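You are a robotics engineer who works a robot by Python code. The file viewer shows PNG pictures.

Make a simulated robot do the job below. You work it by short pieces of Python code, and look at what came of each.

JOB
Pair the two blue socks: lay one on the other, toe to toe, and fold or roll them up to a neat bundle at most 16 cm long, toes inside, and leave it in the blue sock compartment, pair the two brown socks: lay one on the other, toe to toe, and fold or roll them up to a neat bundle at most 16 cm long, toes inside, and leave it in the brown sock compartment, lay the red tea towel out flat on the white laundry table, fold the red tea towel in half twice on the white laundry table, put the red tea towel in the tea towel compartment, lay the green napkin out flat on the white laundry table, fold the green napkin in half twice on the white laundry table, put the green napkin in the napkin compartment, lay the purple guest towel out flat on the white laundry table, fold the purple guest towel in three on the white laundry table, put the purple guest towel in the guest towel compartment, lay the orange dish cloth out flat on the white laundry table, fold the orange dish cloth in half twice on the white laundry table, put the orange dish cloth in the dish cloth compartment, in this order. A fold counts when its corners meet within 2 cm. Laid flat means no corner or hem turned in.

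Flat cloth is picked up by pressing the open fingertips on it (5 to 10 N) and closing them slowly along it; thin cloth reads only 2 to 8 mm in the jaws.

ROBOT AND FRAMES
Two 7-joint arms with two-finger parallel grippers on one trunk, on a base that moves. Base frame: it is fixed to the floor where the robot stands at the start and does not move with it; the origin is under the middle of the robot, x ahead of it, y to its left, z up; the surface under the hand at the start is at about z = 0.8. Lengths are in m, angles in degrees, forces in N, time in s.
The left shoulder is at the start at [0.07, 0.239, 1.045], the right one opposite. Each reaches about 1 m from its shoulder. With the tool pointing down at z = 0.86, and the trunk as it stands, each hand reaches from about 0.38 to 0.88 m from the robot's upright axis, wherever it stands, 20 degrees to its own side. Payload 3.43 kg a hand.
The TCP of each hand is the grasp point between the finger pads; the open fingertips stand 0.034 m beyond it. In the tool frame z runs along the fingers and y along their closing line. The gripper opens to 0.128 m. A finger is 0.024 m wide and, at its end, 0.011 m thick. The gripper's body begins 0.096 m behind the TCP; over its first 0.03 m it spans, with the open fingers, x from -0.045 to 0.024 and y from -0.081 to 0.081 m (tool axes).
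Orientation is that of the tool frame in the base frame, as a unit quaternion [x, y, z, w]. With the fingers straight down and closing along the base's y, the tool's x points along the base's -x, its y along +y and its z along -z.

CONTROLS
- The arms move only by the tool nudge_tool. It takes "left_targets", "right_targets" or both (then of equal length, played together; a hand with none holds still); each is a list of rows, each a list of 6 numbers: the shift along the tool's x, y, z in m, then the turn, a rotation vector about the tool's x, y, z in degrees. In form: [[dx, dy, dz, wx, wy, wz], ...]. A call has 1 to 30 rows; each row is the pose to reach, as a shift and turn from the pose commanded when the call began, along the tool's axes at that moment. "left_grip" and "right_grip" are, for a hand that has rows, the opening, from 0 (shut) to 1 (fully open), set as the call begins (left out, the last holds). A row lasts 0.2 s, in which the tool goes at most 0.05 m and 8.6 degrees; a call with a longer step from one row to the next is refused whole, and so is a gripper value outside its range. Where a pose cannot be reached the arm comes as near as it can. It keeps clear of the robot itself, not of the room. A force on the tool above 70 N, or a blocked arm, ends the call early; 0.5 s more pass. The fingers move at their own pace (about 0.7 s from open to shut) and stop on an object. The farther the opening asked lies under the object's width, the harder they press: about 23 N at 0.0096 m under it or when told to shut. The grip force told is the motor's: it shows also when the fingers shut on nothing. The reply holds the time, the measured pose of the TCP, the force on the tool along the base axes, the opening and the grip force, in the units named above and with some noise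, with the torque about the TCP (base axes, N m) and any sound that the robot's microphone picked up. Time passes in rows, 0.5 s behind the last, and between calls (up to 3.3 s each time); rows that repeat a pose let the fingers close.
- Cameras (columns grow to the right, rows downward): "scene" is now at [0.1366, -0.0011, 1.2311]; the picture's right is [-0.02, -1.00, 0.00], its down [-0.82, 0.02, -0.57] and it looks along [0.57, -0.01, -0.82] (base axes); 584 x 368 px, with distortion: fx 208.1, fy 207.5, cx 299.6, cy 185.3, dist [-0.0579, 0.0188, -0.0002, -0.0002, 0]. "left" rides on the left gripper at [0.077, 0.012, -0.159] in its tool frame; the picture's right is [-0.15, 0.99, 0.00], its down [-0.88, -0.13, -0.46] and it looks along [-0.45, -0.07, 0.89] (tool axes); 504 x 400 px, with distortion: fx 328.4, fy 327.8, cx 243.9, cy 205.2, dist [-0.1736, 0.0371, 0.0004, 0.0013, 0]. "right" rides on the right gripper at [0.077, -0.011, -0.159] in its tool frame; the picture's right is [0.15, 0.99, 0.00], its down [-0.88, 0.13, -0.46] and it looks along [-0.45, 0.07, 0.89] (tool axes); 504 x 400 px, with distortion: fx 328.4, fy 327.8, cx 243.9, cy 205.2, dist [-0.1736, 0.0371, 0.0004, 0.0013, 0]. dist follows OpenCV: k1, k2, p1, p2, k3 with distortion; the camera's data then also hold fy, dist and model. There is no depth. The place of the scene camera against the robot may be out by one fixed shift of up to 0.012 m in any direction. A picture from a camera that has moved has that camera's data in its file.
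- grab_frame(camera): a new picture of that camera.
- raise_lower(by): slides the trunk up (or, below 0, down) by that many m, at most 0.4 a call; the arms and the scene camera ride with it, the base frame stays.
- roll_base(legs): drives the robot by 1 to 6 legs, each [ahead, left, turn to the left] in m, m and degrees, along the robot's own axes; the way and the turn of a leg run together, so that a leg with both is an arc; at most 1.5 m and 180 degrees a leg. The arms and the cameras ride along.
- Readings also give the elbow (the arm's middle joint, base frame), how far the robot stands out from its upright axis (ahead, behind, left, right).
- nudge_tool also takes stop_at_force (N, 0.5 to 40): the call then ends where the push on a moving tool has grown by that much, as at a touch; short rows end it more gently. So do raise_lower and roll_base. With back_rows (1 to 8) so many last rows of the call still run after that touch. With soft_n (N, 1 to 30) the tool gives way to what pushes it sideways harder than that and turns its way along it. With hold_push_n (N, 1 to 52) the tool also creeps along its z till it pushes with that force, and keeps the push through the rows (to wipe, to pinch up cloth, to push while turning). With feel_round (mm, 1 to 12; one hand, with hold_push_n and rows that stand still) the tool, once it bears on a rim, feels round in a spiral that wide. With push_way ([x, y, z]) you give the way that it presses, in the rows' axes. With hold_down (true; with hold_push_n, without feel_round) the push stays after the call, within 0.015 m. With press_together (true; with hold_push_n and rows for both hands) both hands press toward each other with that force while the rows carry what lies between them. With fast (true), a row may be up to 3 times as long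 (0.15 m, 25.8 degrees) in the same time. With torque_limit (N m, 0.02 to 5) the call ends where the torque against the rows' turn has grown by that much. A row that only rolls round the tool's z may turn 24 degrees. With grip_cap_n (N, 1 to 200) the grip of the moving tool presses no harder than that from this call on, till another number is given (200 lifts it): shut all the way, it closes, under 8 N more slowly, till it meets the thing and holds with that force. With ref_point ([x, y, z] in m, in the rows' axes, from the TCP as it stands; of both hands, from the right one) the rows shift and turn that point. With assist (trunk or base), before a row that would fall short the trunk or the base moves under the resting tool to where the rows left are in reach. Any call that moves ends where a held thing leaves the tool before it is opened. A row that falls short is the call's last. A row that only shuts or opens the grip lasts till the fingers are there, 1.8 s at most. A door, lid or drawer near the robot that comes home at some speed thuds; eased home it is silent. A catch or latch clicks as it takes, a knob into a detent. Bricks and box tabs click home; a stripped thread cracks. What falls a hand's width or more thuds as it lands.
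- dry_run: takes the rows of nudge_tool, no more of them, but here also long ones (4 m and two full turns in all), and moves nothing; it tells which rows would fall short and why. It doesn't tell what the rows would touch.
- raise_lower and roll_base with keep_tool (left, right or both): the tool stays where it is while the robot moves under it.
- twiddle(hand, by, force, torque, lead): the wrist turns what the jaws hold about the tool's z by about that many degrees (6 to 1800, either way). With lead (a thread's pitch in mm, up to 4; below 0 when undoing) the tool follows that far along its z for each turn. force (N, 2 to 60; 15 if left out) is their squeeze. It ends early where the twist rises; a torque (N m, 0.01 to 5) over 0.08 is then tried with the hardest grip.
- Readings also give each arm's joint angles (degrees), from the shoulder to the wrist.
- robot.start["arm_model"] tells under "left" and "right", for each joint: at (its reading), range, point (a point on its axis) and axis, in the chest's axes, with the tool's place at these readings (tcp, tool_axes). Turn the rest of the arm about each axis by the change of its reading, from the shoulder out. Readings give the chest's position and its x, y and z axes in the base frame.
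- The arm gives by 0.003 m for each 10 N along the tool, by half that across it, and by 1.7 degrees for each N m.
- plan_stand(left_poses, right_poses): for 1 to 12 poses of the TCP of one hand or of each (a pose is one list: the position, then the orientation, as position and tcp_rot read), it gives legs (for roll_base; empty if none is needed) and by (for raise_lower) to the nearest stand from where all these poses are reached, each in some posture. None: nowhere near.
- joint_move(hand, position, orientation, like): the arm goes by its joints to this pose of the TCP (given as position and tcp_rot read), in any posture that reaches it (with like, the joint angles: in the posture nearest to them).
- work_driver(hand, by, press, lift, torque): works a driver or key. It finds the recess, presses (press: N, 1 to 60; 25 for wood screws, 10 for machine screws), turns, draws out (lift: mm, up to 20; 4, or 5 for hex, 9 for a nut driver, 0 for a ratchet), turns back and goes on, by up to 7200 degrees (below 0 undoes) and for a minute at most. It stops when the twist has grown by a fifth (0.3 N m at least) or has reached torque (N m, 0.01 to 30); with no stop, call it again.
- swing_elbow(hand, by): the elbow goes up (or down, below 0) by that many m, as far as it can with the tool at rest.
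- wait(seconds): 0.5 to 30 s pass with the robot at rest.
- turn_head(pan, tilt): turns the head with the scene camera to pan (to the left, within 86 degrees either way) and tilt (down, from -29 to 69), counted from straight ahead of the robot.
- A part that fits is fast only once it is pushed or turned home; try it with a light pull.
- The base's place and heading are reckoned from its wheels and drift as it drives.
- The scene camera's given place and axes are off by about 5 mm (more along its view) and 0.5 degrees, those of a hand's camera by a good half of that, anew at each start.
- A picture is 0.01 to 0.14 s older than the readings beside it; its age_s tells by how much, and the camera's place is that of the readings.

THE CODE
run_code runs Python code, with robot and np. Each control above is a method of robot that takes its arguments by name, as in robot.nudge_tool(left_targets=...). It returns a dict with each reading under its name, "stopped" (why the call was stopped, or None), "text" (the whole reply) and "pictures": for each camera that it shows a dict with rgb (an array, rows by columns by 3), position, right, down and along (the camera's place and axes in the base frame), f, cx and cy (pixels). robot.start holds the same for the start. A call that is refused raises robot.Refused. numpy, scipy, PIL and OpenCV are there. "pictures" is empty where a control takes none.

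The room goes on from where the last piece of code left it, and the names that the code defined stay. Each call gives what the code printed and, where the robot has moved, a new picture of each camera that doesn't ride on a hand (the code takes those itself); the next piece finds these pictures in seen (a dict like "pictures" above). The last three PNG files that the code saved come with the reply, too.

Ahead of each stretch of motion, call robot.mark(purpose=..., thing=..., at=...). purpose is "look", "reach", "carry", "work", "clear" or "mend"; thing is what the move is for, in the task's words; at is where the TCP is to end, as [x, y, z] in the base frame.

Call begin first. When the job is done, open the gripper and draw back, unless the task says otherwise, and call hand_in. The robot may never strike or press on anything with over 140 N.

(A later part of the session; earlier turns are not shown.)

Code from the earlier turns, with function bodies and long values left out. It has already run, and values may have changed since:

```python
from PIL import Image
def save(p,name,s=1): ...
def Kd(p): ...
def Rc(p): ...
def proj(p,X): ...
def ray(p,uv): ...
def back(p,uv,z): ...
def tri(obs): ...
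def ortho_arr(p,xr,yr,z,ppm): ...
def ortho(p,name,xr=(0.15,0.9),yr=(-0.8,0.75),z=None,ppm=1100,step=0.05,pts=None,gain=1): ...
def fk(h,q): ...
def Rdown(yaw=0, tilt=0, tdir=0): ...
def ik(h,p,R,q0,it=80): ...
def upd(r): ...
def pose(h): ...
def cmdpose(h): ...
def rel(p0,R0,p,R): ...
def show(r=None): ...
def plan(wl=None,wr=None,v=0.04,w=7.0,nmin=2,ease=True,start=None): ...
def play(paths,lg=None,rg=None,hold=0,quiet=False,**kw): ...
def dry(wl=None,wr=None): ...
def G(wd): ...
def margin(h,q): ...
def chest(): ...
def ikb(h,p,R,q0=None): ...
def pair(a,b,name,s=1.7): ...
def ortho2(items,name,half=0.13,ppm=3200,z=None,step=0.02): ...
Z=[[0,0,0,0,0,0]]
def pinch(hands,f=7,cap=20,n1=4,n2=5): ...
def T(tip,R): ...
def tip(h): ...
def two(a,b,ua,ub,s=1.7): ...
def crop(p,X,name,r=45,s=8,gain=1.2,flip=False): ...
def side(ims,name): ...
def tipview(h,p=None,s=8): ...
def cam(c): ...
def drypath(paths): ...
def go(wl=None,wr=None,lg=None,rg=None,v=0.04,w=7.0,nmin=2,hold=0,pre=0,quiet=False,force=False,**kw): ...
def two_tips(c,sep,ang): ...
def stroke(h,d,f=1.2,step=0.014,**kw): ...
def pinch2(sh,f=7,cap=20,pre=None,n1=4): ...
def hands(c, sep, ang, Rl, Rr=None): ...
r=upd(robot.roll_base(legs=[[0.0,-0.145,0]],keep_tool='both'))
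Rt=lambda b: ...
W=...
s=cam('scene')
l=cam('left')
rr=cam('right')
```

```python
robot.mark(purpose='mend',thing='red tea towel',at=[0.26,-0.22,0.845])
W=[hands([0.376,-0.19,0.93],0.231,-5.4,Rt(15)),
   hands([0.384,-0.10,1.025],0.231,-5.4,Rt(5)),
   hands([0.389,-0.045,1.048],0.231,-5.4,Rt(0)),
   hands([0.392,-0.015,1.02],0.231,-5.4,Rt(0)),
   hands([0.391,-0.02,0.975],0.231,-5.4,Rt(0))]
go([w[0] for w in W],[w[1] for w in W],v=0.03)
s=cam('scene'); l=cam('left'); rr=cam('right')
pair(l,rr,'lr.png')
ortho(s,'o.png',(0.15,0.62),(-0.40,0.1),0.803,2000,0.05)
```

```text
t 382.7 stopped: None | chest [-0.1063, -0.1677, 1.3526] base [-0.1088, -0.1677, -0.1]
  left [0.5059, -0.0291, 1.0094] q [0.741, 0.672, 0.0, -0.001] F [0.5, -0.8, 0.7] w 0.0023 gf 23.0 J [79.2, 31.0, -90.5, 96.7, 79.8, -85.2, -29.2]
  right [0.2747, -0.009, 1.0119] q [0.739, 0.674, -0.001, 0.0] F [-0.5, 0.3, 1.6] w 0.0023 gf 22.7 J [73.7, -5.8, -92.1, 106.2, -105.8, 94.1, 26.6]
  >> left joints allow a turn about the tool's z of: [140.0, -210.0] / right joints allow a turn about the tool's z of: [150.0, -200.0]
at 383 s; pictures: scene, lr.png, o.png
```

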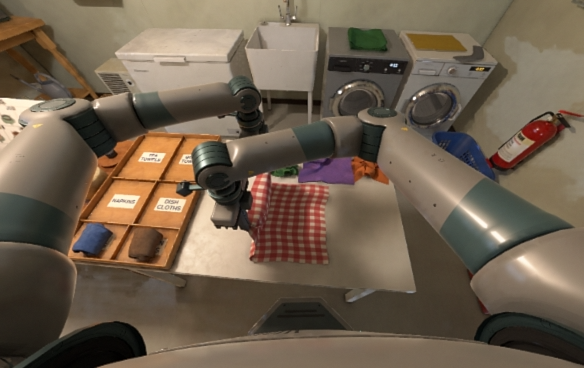

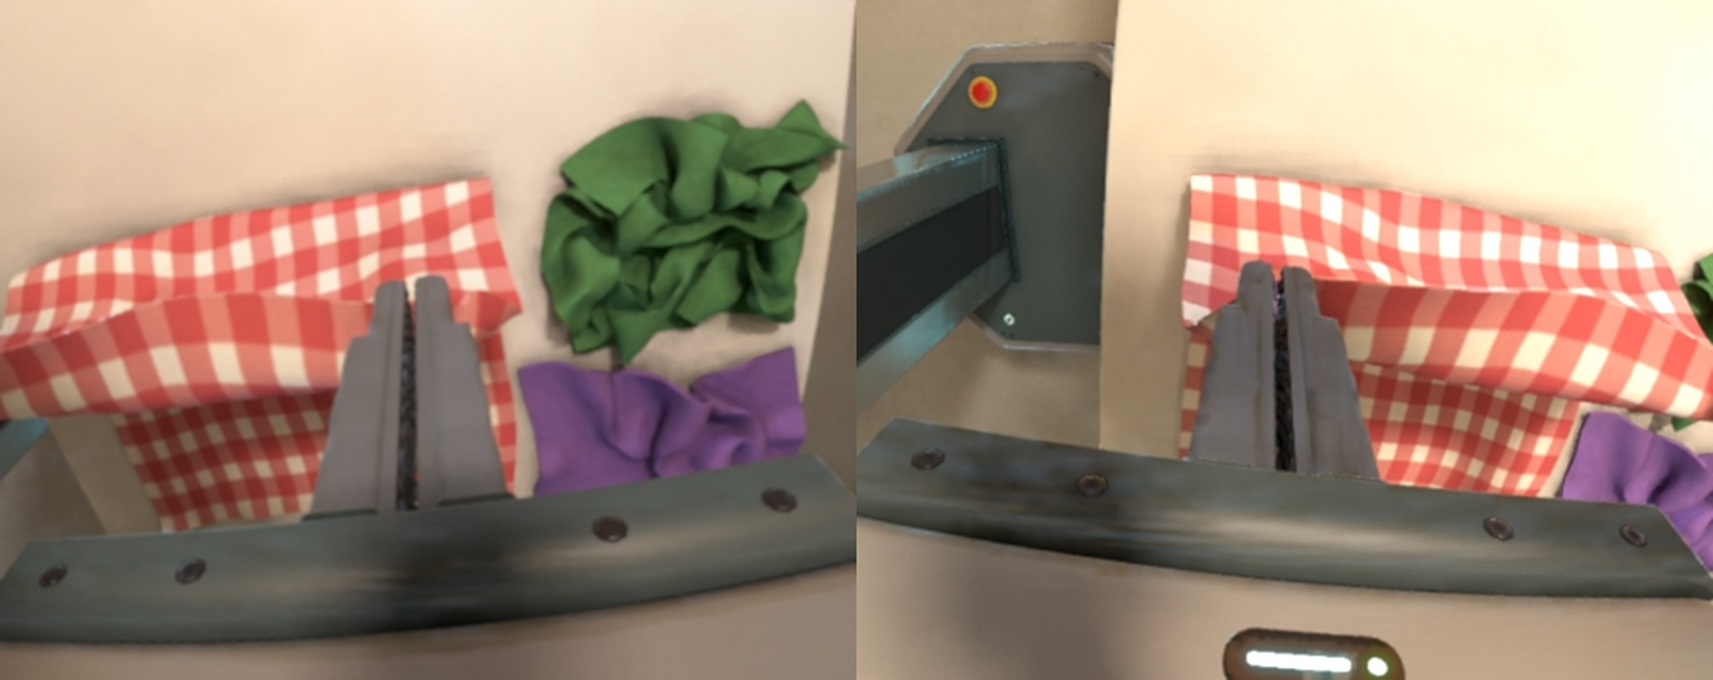

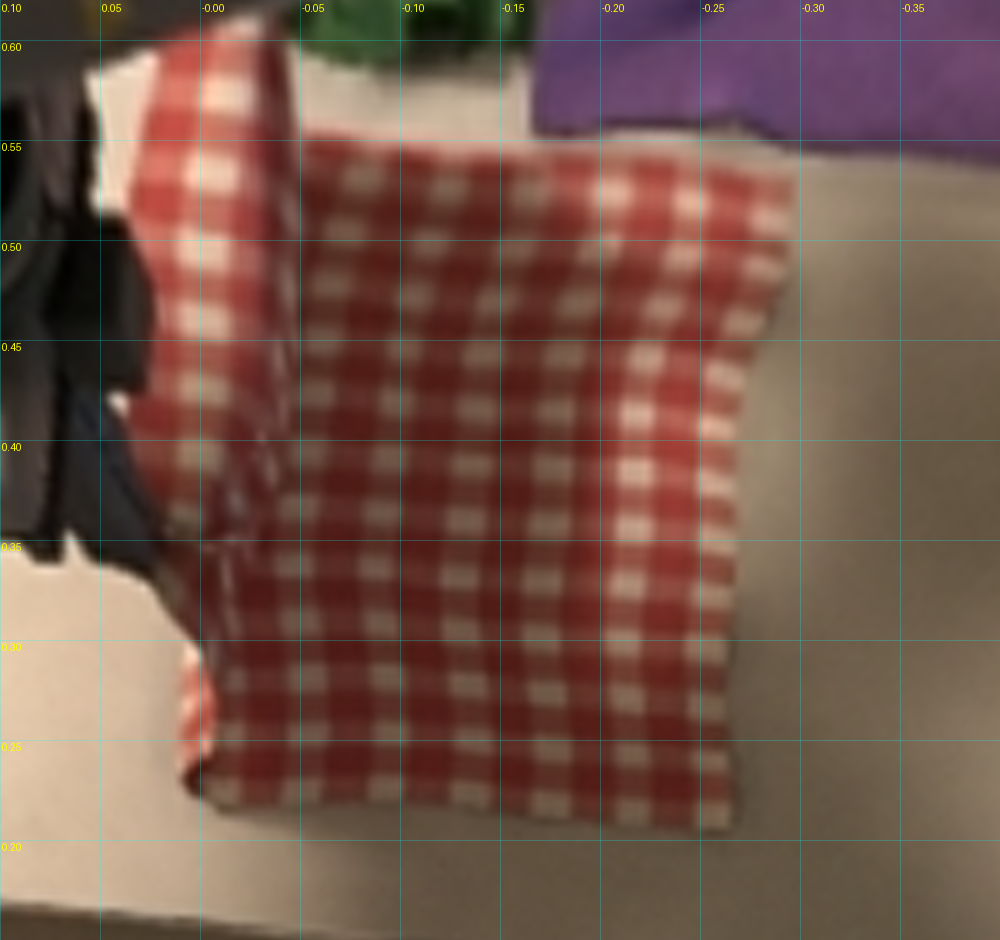

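```python
W=[hands([0.384,-0.10,0.935],0.229,-5.4,Rt(14)),
   hands([0.378,-0.165,0.865],0.229,-5.4,Rt(25)),
   hands([0.375,-0.20,0.825],0.229,-5.4,Rt(28)),
   hands([0.374,-0.217,0.815],0.229,-5.4,Rt(28))]
go([w[0] for w in W],[w[1] for w in W],v=0.025)
s=cam('scene'); l=cam('left'); rr=cam('right')
pair(l,rr,'lr.png')
ortho(s,'o.png',(0.15,0.62),(-0.40,0.1),0.803,2000,0.05)
ortho2([(l,(0.49,-0.2)),(rr,(0.25,-0.18))],'o2.png',z=0.803,half=0.13)
```

```text
t 386.5 stopped: None | chest [-0.1066, -0.1706, 1.3513] base [-0.1088, -0.1678, -0.1]
  left [0.4876, -0.2456, 0.8441] q [0.718, 0.652, 0.179, -0.162] F [-0.9, -0.2, -0.1] w 0.0023 gf 22.6 J [67.2, -15.8, -106.5, 47.0, 67.2, -93.1, -25.2]
  right [0.2583, -0.2245, 0.8435] q [0.717, 0.653, 0.179, -0.165] F [0.2, 1.1, 1.2] w 0.0023 gf 23.0 J [52.0, 40.3, -100.1, 124.7, -138.0, 52.3, 7.7]
  >> left joints allow a turn about the tool's z of: [140.0, -210.0] / right joints allow a turn about the tool's z of: [240.0, -230.0]
at 387 s; pictures: scene, lr.png, o.png, o2.png
```

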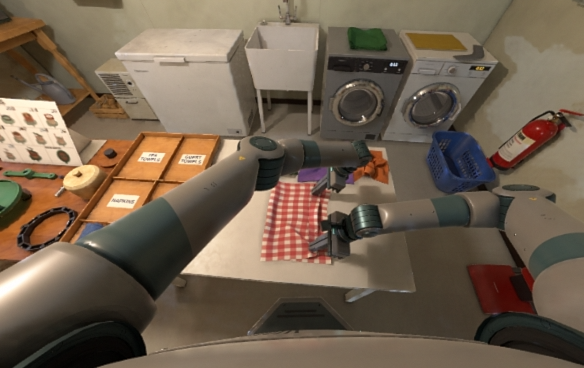

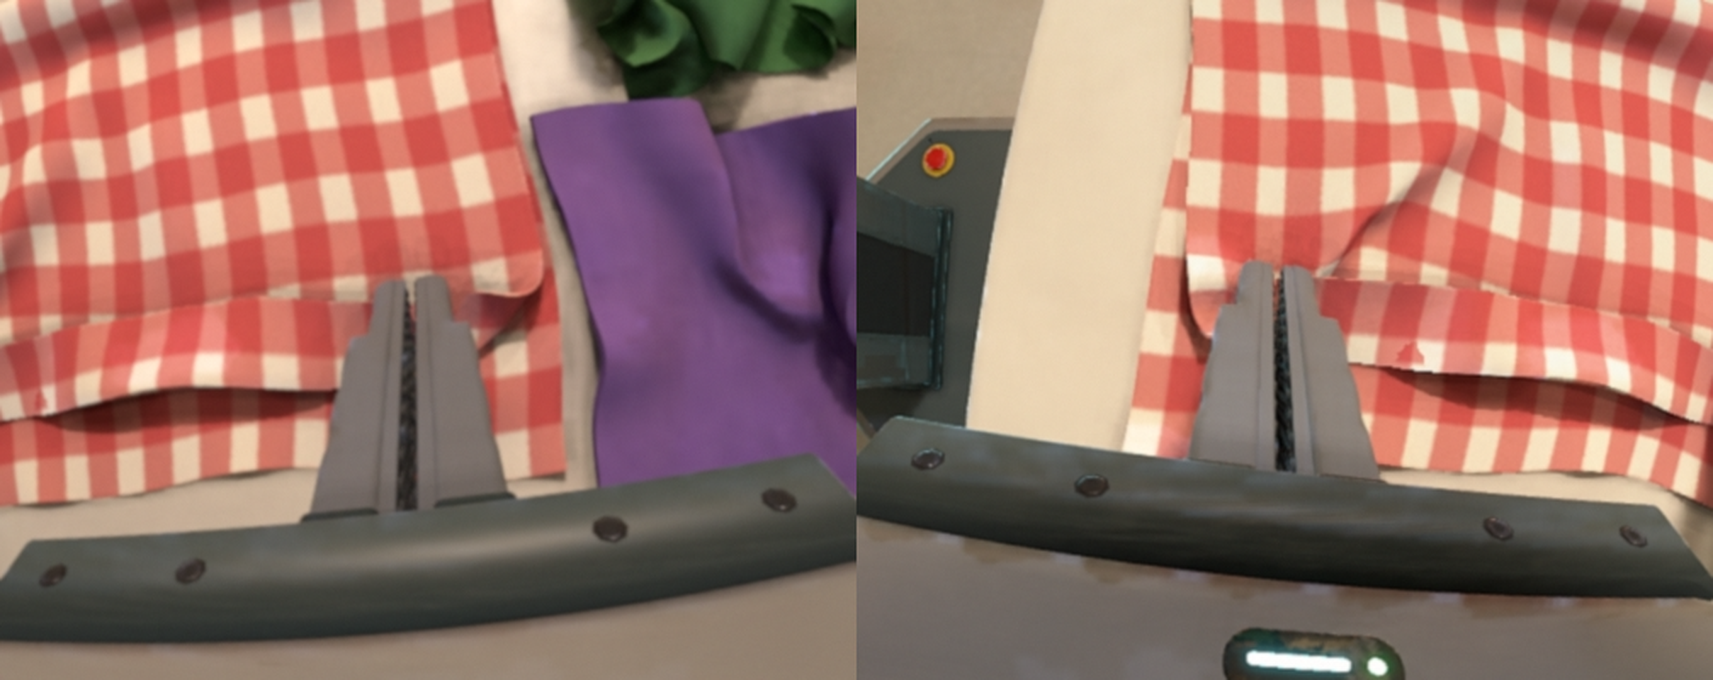

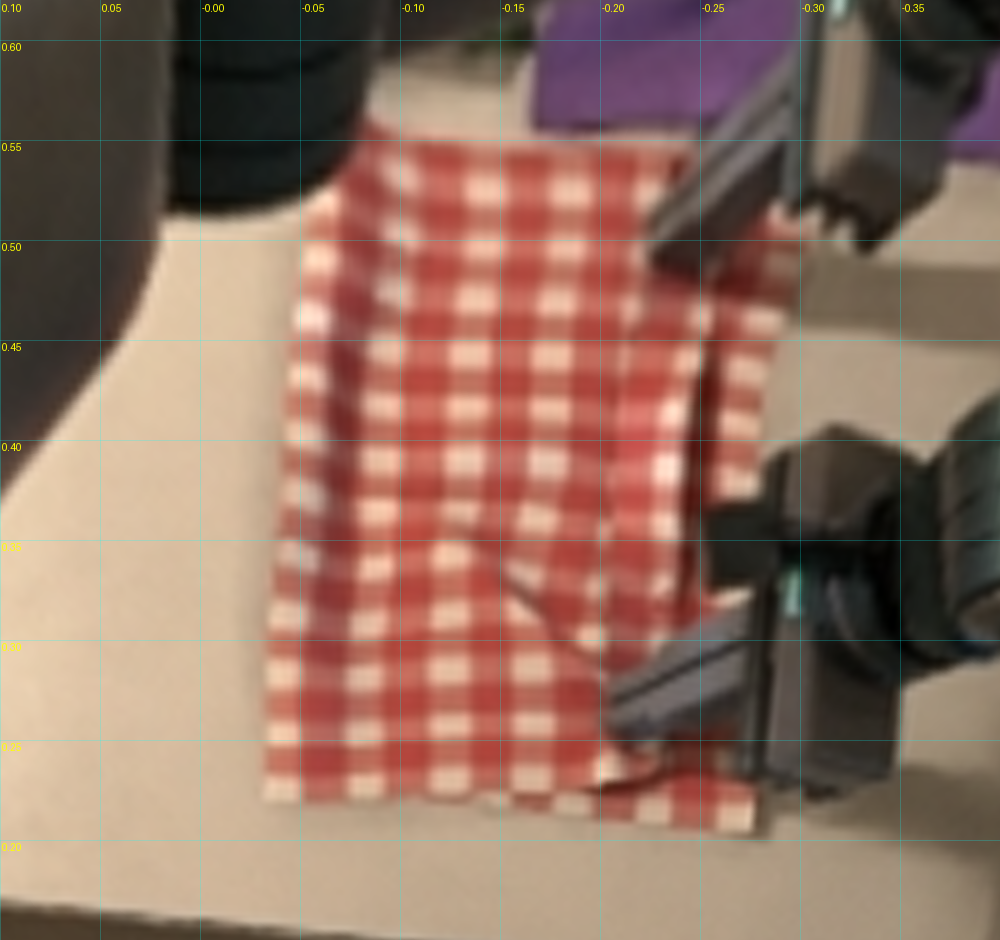

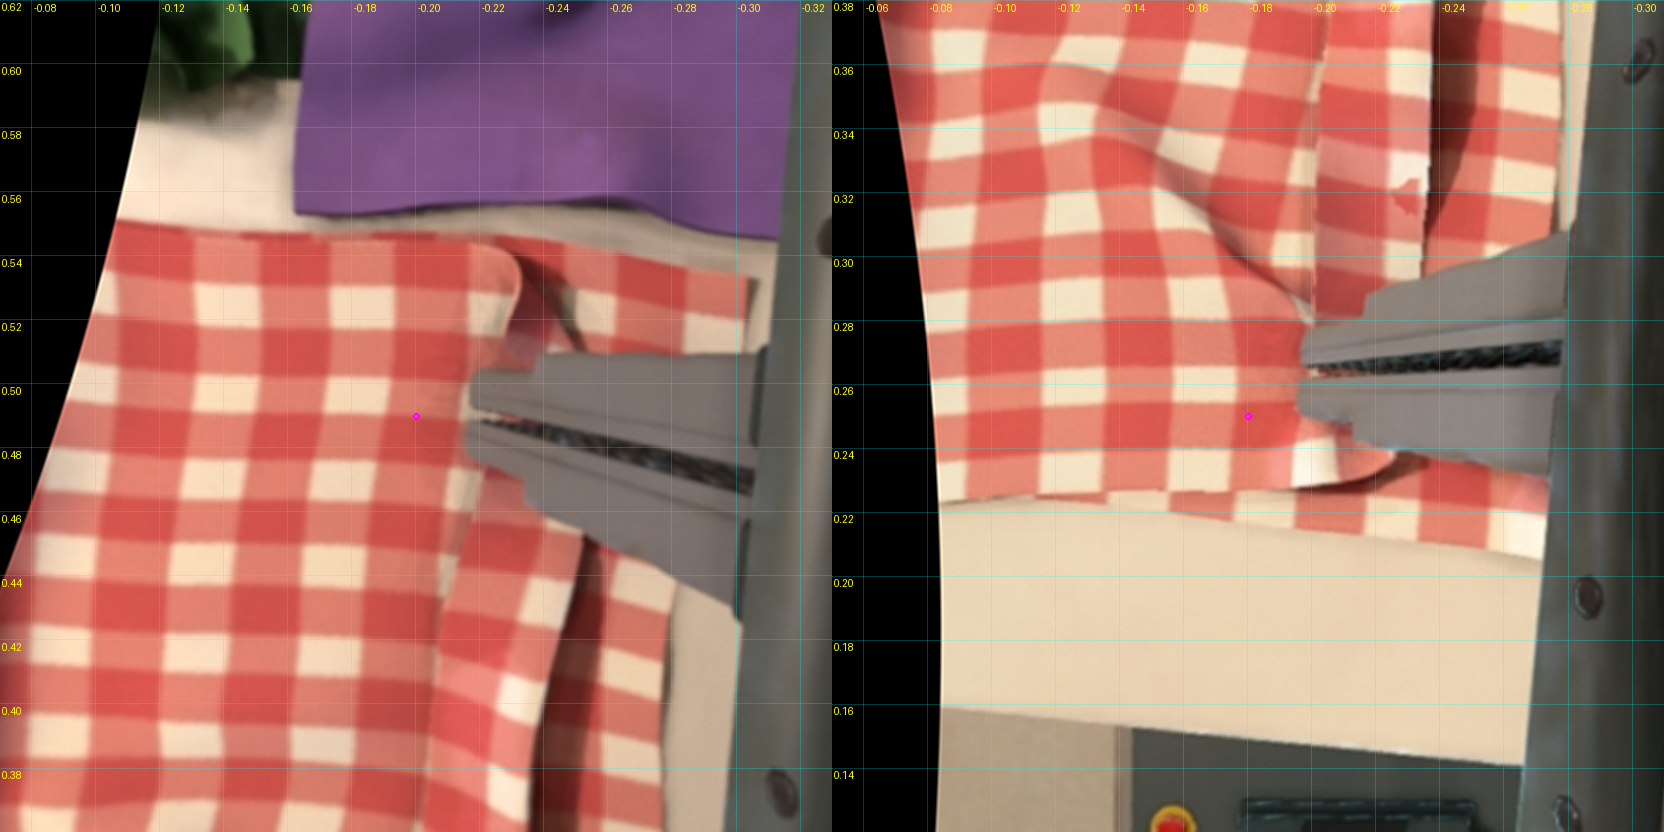

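```python
robot.mark(purpose='clear',thing='red tea towel',at=[0.25,-0.26,0.92])
a,b=hands([0.369,-0.227,0.838],0.231,-6.5,Rt(28))
go([a],[b],v=0.02,quiet=True)
a2,b2=hands([0.368,-0.235,0.86],0.245,-6.5,Rt(24))
a3,b3=hands([0.368,-0.24,0.91],0.25,-6.5,Rt(15))
go([a2,a3],[b2,b3],lg=G(0.05),rg=G(0.05),v=0.025,pre=1)
s=cam('scene'); l=cam('left'); rr=cam('right')
pair(l,rr,'lr.png')
ortho(s,'o.png',(0.15,0.62),(-0.40,0.1),0.803,2000,0.05)
ortho2([(l,(0.49,-0.22)),(rr,(0.25,-0.2))],'o2.png',z=0.803,half=0.13)
```

```text
t 391.0 stopped: None | chest [-0.1062, -0.1707, 1.3502] base [-0.1088, -0.1678, -0.1]
  left [0.4939, -0.264, 0.9443] q [0.735, 0.665, 0.097, -0.087] F [-0.6, 0.0, 0.2] w 0.0499 gf 0.0 J [76.0, -6.8, -98.0, 66.0, 74.1, -92.8, -20.3]
  right [0.2424, -0.2348, 0.9427] q [0.735, 0.666, 0.097, -0.084] F [0.5, -0.5, -0.3] w 0.0506 gf 0.2 J [63.6, 34.5, -98.1, 138.0, -127.5, 77.6, 20.8]
  >> left joints allow a turn about the tool's z of: [150.0, -210.0] / right joints allow a turn about the tool's z of: [180.0, -230.0]
at 391 s; pictures: scene, lr.png, o.png, o2.png
```

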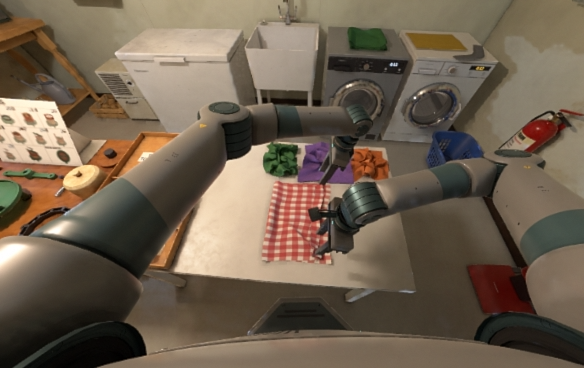

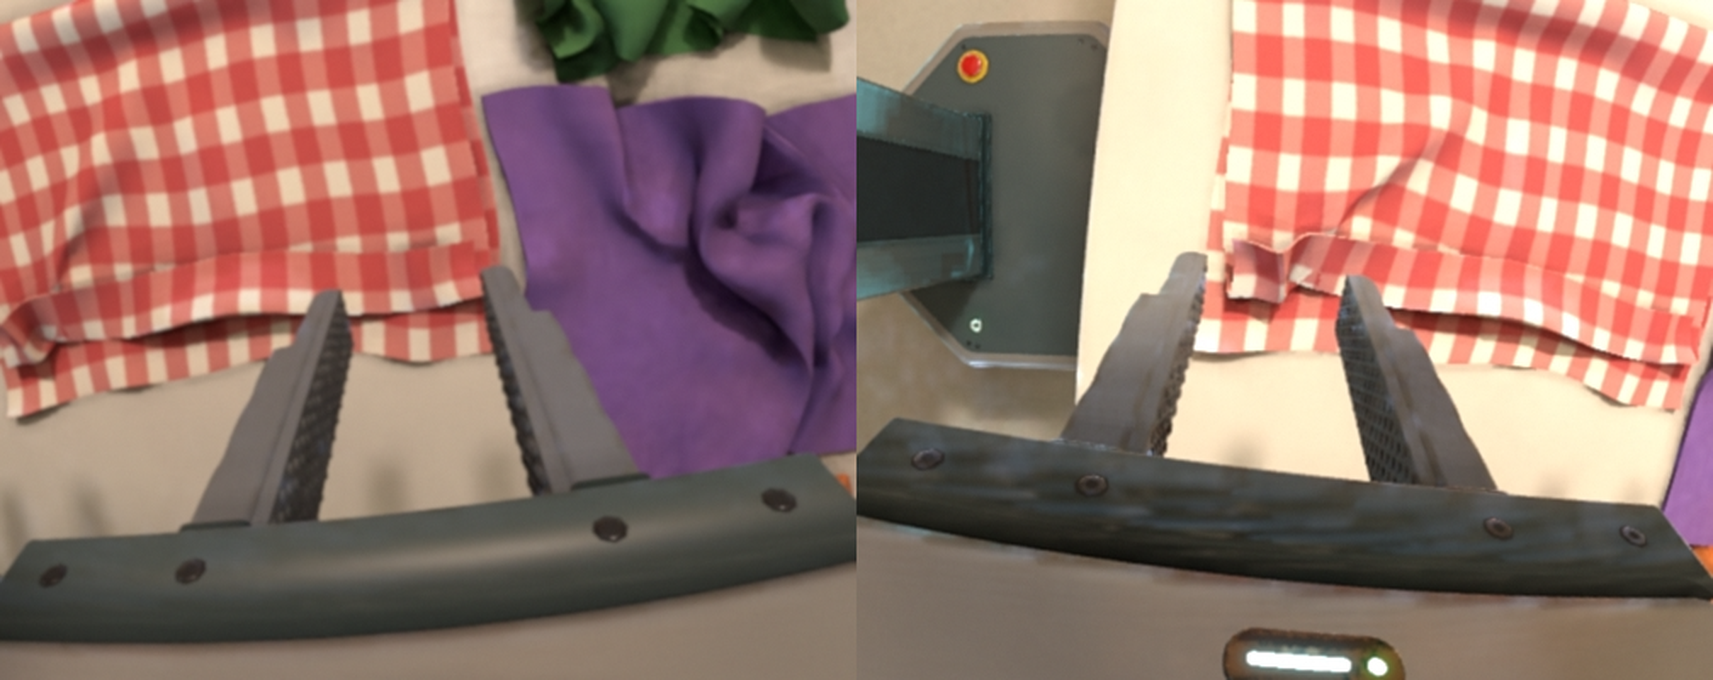

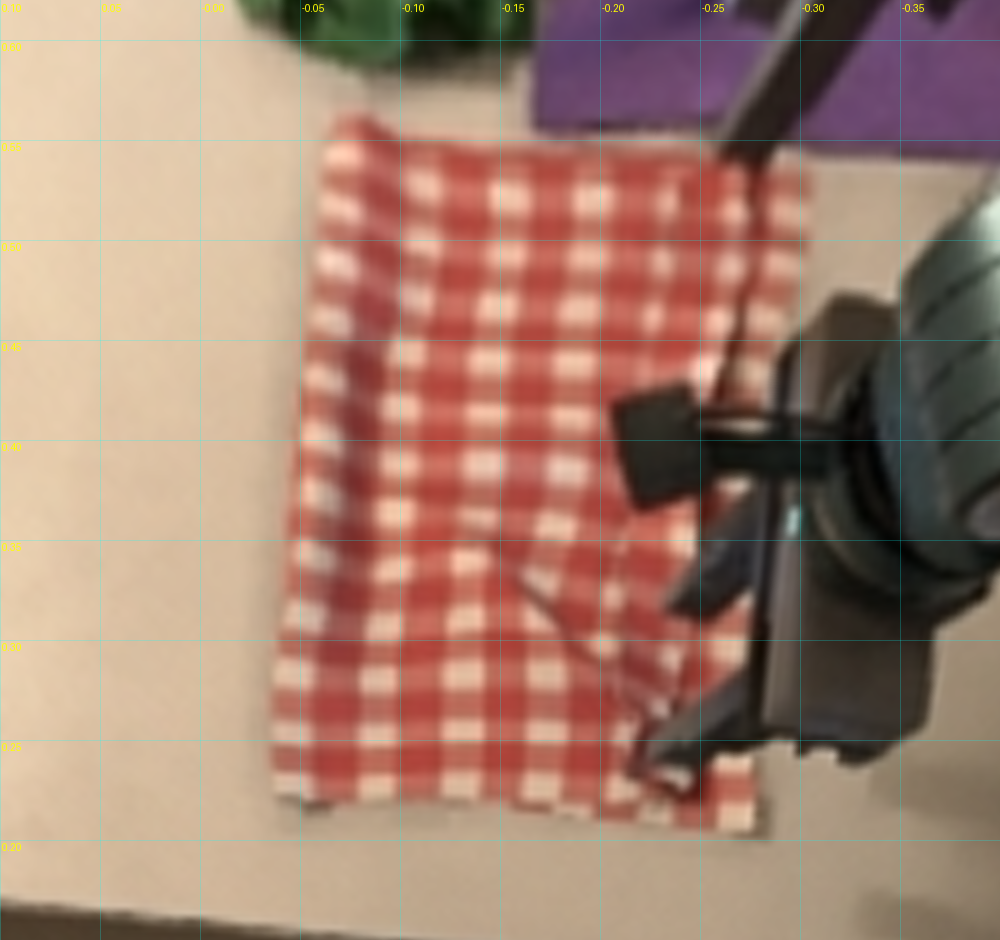

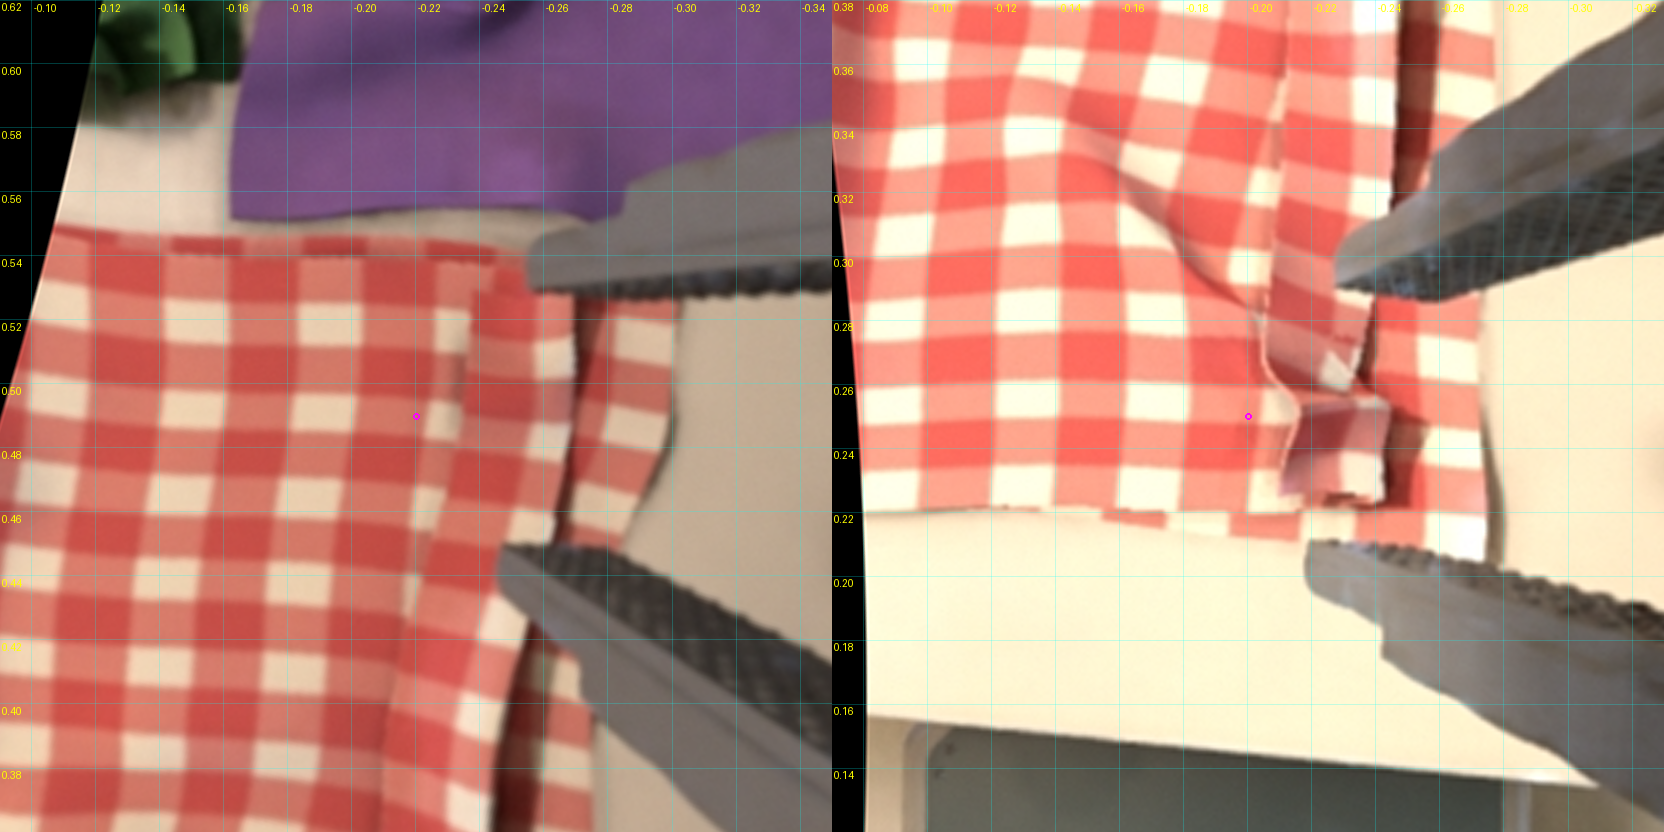

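```python
ims=[]
for z in (0.806,0.815):
    for p in (l,rr):
        ims.append(np.array(ortho(p,'/tmp/_a.jpg',(0.2,0.56),(-0.29,-0.18),z,3200,0.02)))
Image.fromarray(np.concatenate(ims,1)).save('h.png')
side([crop(l,[0.30,-0.23,0.81],None,60,6),crop(rr,[0.47,-0.25,0.81],None,60,6)],'c.png')
```

```text
at 391 s; pictures: h.png, c.png
```

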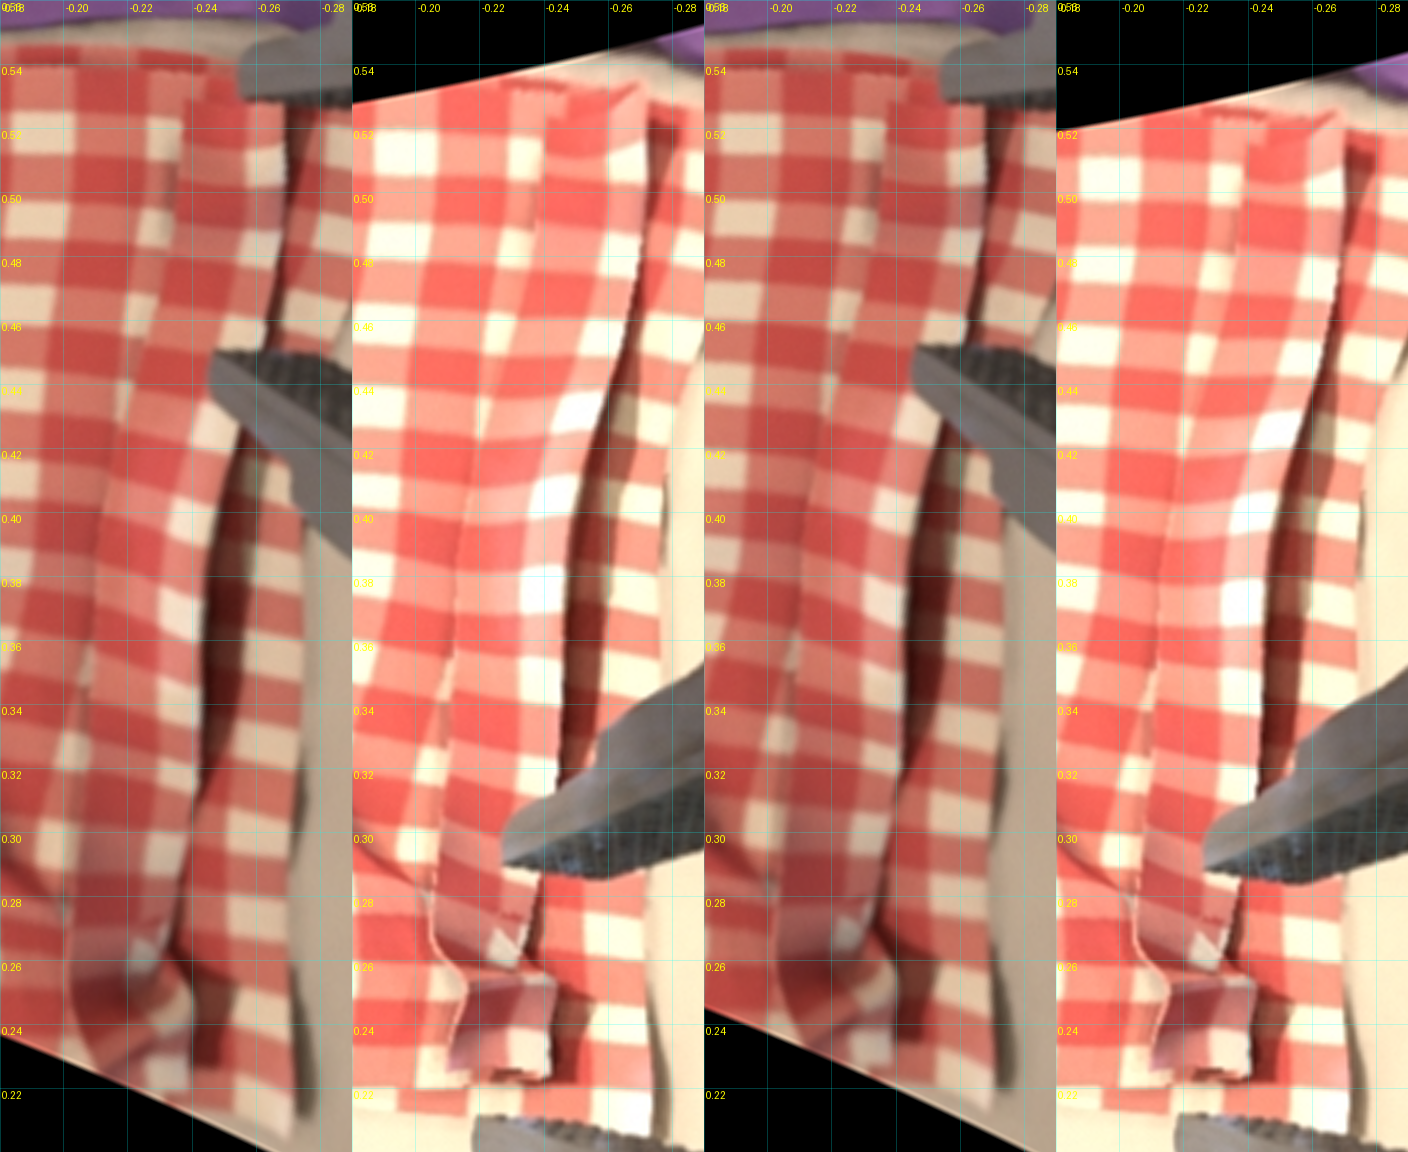

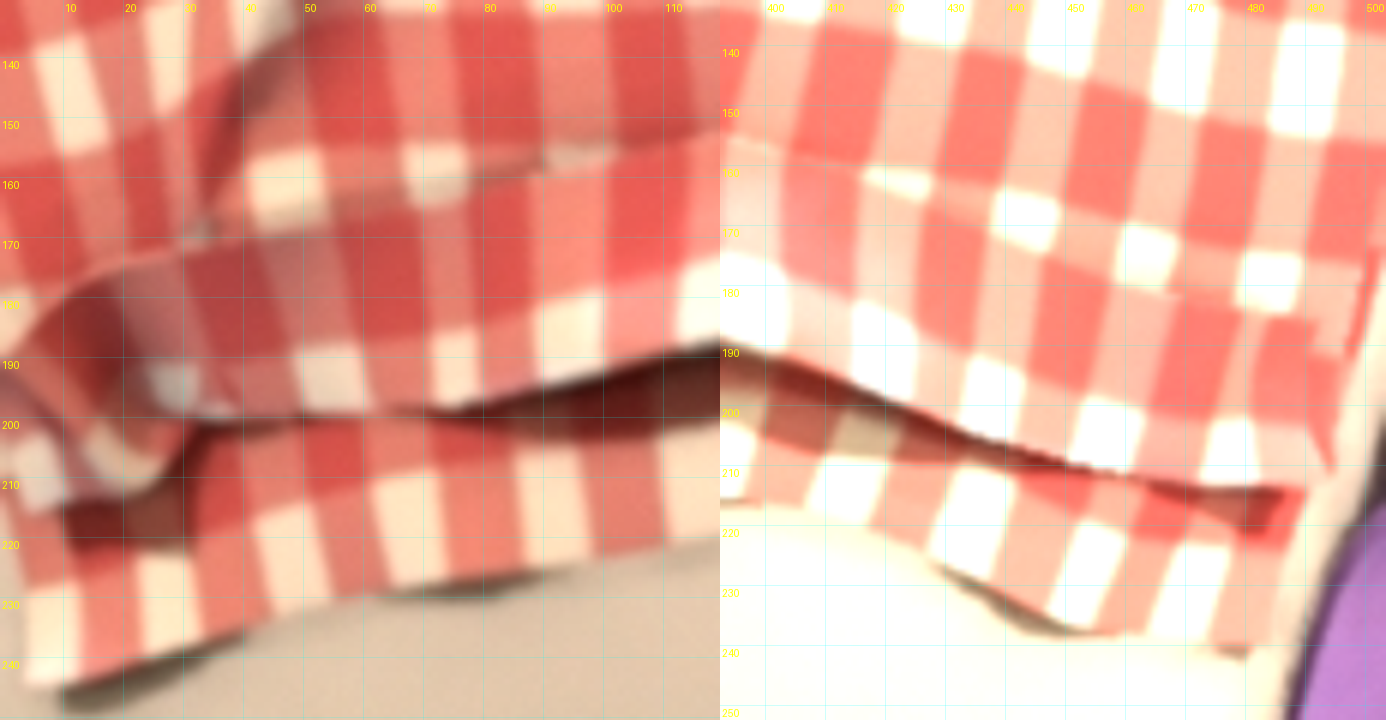

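```python
robot.mark(purpose='mend',thing='red tea towel',at=[0.252,-0.27,0.85])
RL=Rdown(-95.4,15,-95.4)
wl=[T([0.43,-0.15,0.87],Rdown(-95.4,5,-95.4)),T([0.385,-0.122,0.835],RL),T([0.38,-0.12,0.812],RL)]
wr=[T([0.25,-0.21,0.88],Rt(15)),T([0.254,-0.183,0.84],Rt(15)),T([0.255,-0.182,0.815],Rt(15))]
go(wl,wr,lg=G(0.12),rg=0,v=0.03,quiet=True)
r=upd(robot.nudge_tool(left_targets=Z*3,hold_push_n=5)); show(r)
l0=cam('left'); r0=cam('right')
go(None,[T([0.253,-0.215,0.819],Rt(15)),T([0.251,-0.24,0.822],Rt(15)),T([0.250,-0.258,0.818],Rt(15))],v=0.012)
s=cam('scene'); l=cam('left'); rr=cam('right')
pair(l0,r0,'lr0.png');pair(l,rr,'lr.png')
ortho(s,'o.png',(0.15,0.62),(-0.40,0.1),0.803,2000,0.05)
```

```text
t 395.0 stopped: None | chest [-0.1072, -0.1677, 1.3522] base [-0.1088, -0.1678, -0.1]
  left [0.3793, -0.1127, 0.8405] q [0.732, 0.67, -0.098, 0.083] F [-0.7, -0.7, -0.2] w 0.1198 gf 0.0 J [59.2, 30.9, -94.0, 104.8, 63.8, -64.5, -18.3]
  right [0.2535, -0.1909, 0.8484] q [0.734, 0.667, 0.097, -0.087] F [0.3, 0.2, -0.9] w 0.0001 gf 18.0 J [56.0, 28.3, -101.8, 123.6, -134.9, 70.9, 16.4]
  >> left joints allow a turn about the tool's z of: [180.0, -250.0]
t 397.0 stopped: None | chest [-0.1071, -0.1689, 1.3514] base [-0.1088, -0.1678, -0.1]
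  left [0.3794, -0.1131, 0.8406] q [0.731, 0.67, -0.098, 0.083] F [0.5, 0.3, -0.4] w 0.1198 gf 0.1 J [59.2, 30.9, -94.0, 104.8, 63.8, -64.5, -18.3]
  right [0.2497, -0.2671, 0.8507] q [0.734, 0.667, 0.097, -0.087] F [0.7, -0.1, 0.1] w 0.0001 gf 17.8 J [56.9, 39.4, -103.4, 128.3, -135.1, 66.4, 11.5]
  >> right joints allow a turn about the tool's z of: [220.0, -220.0]
at 397 s; pictures: scene, lr0.png, lr.png, o.png
```

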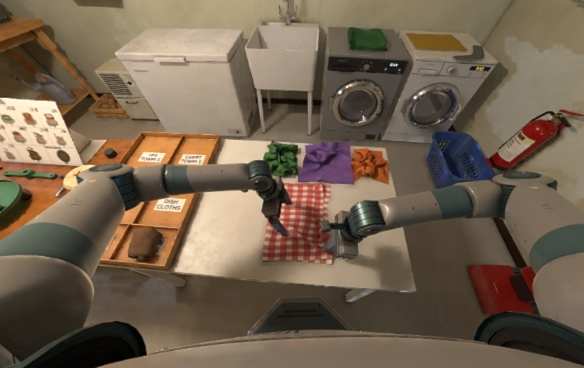

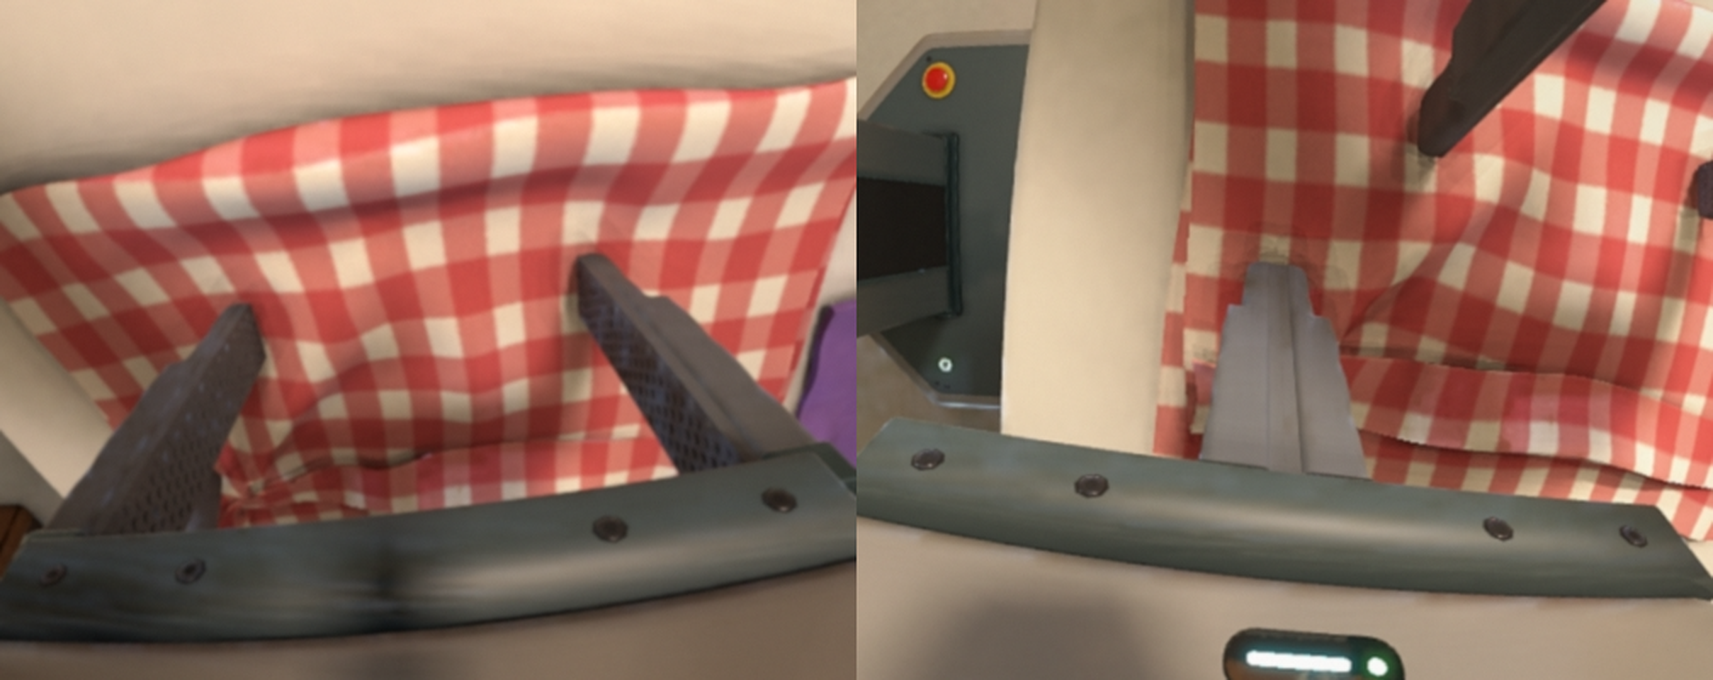

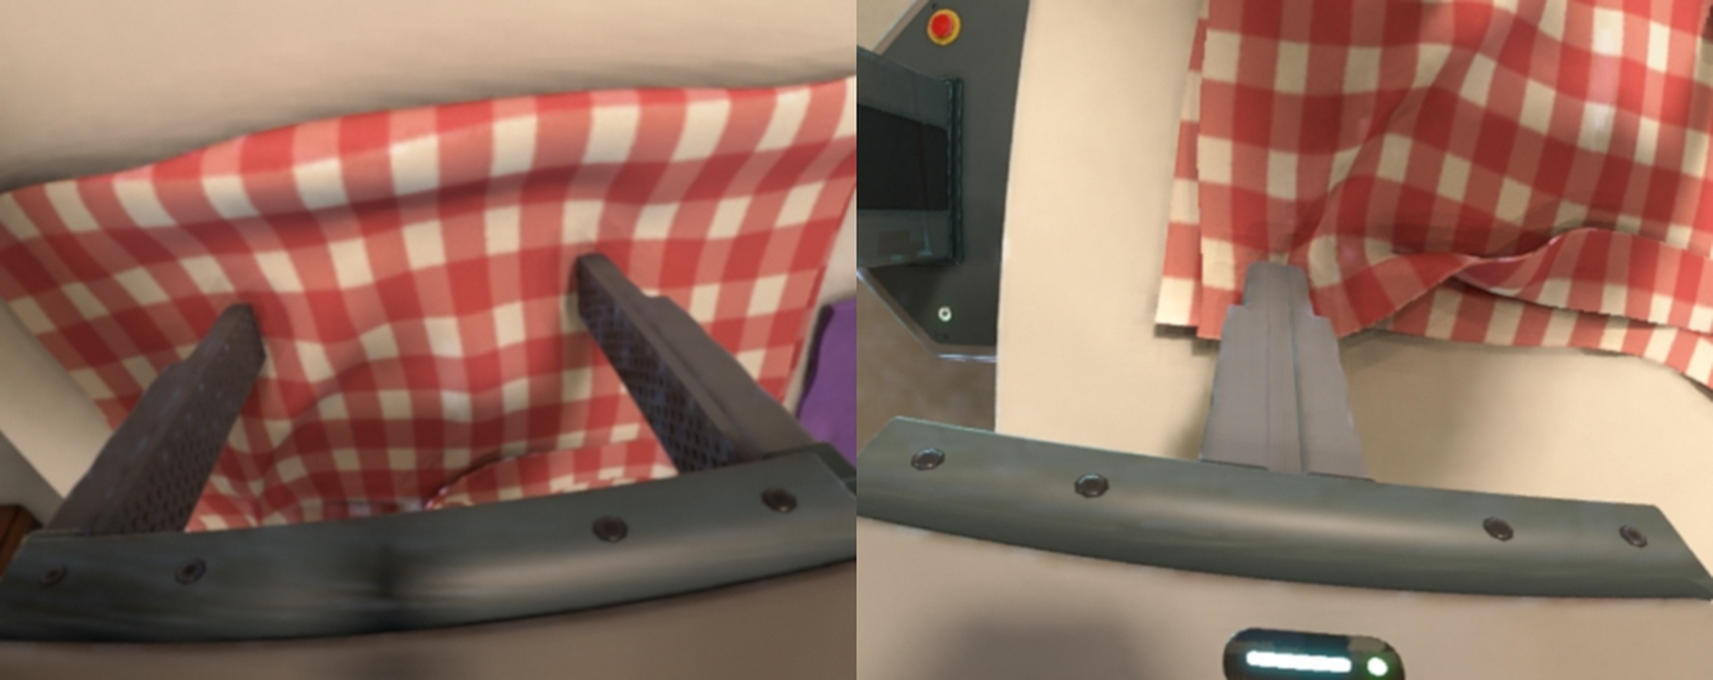

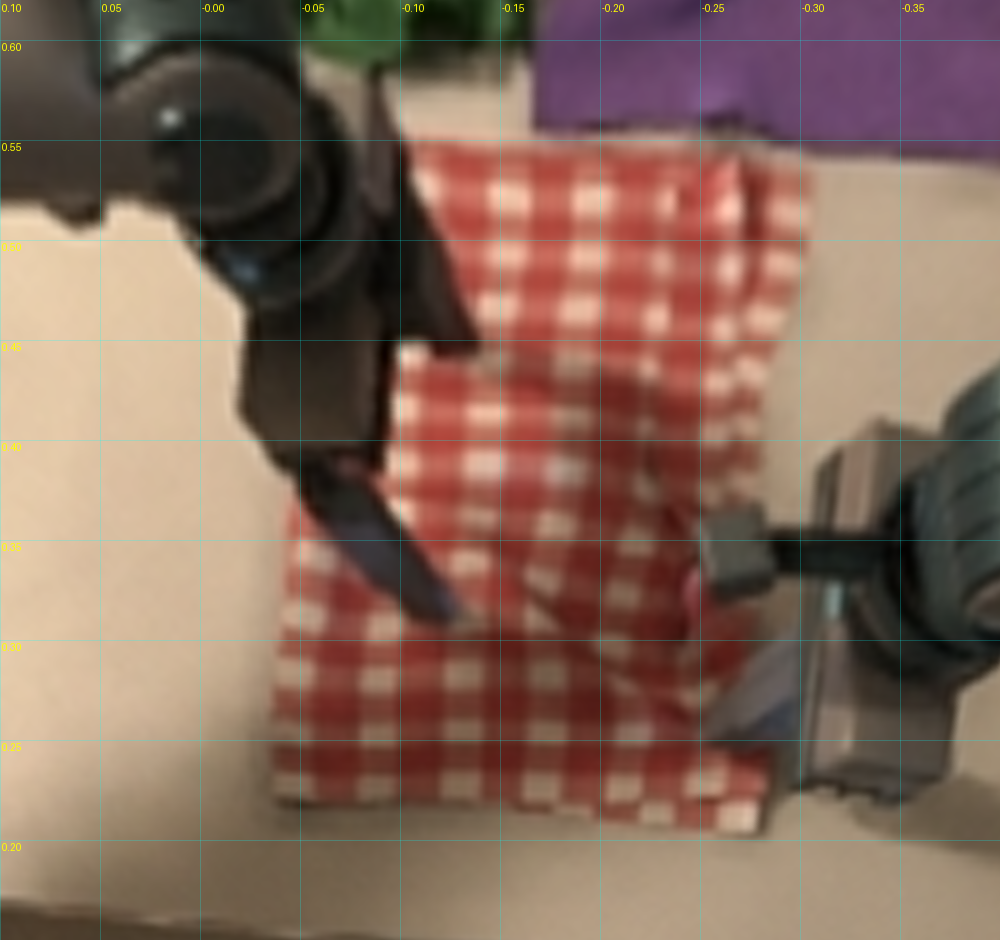

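```python
r=upd(robot.nudge_tool(left_targets=Z*3,hold_push_n=5)); show(r)
robot.mark(purpose='mend',thing='red tea towel',at=[0.52,-0.29,0.85])
go(None,[T(p,Rt(15)) for p in ([0.29,-0.245,0.82],[0.37,-0.25,0.819],[0.44,-0.264,0.818],[0.49,-0.274,0.817],[0.52,-0.285,0.817])],v=0.018)
s=cam('scene'); l=cam('left'); rr=cam('right')
pair(l,rr,'lr.png')
ortho(s,'o.png',(0.15,0.62),(-0.40,0.1),0.803,2000,0.05)
```

```text
t 397.8 stopped: None | chest [-0.107, -0.1694, 1.3528] base [-0.1088, -0.1678, -0.1]
  left [0.38, -0.1135, 0.8381] q [0.731, 0.67, -0.097, 0.086] F [-1.0, 0.9, 5.9] w 0.1195 gf 0.0 J [59.0, 30.8, -94.0, 104.6, 63.3, -64.3, -18.3]
  right [0.2497, -0.2669, 0.851] q [0.734, 0.667, 0.097, -0.087] F [0.1, 0.4, -0.2] w 0.0001 gf 17.9 J [57.0, 39.4, -103.4, 128.2, -135.1, 66.4, 11.5]
  >> left joints allow a turn about the tool's z of: [180.0, -250.0]
t 401.7 stopped: None | chest [-0.1069, -0.17, 1.3526] base [-0.1088, -0.1678, -0.1]
  left [0.3801, -0.1136, 0.838] q [0.731, 0.67, -0.096, 0.087] F [-0.7, 0.9, 5.3] w 0.1195 gf 0.0 J [58.9, 30.8, -94.1, 104.7, 63.1, -64.2, -18.1]
  right [0.5192, -0.2907, 0.8469] q [0.731, 0.671, 0.093, -0.089] F [0.2, 0.6, 0.7] w 0.0001 gf 17.4 J [67.3, 30.1, -96.3, 82.6, -99.7, 57.6, -32.2]
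  >> right joints allow a turn about the tool's z of: [210.0, -140.0]
at 402 s; pictures: scene, lr.png, o.png
```

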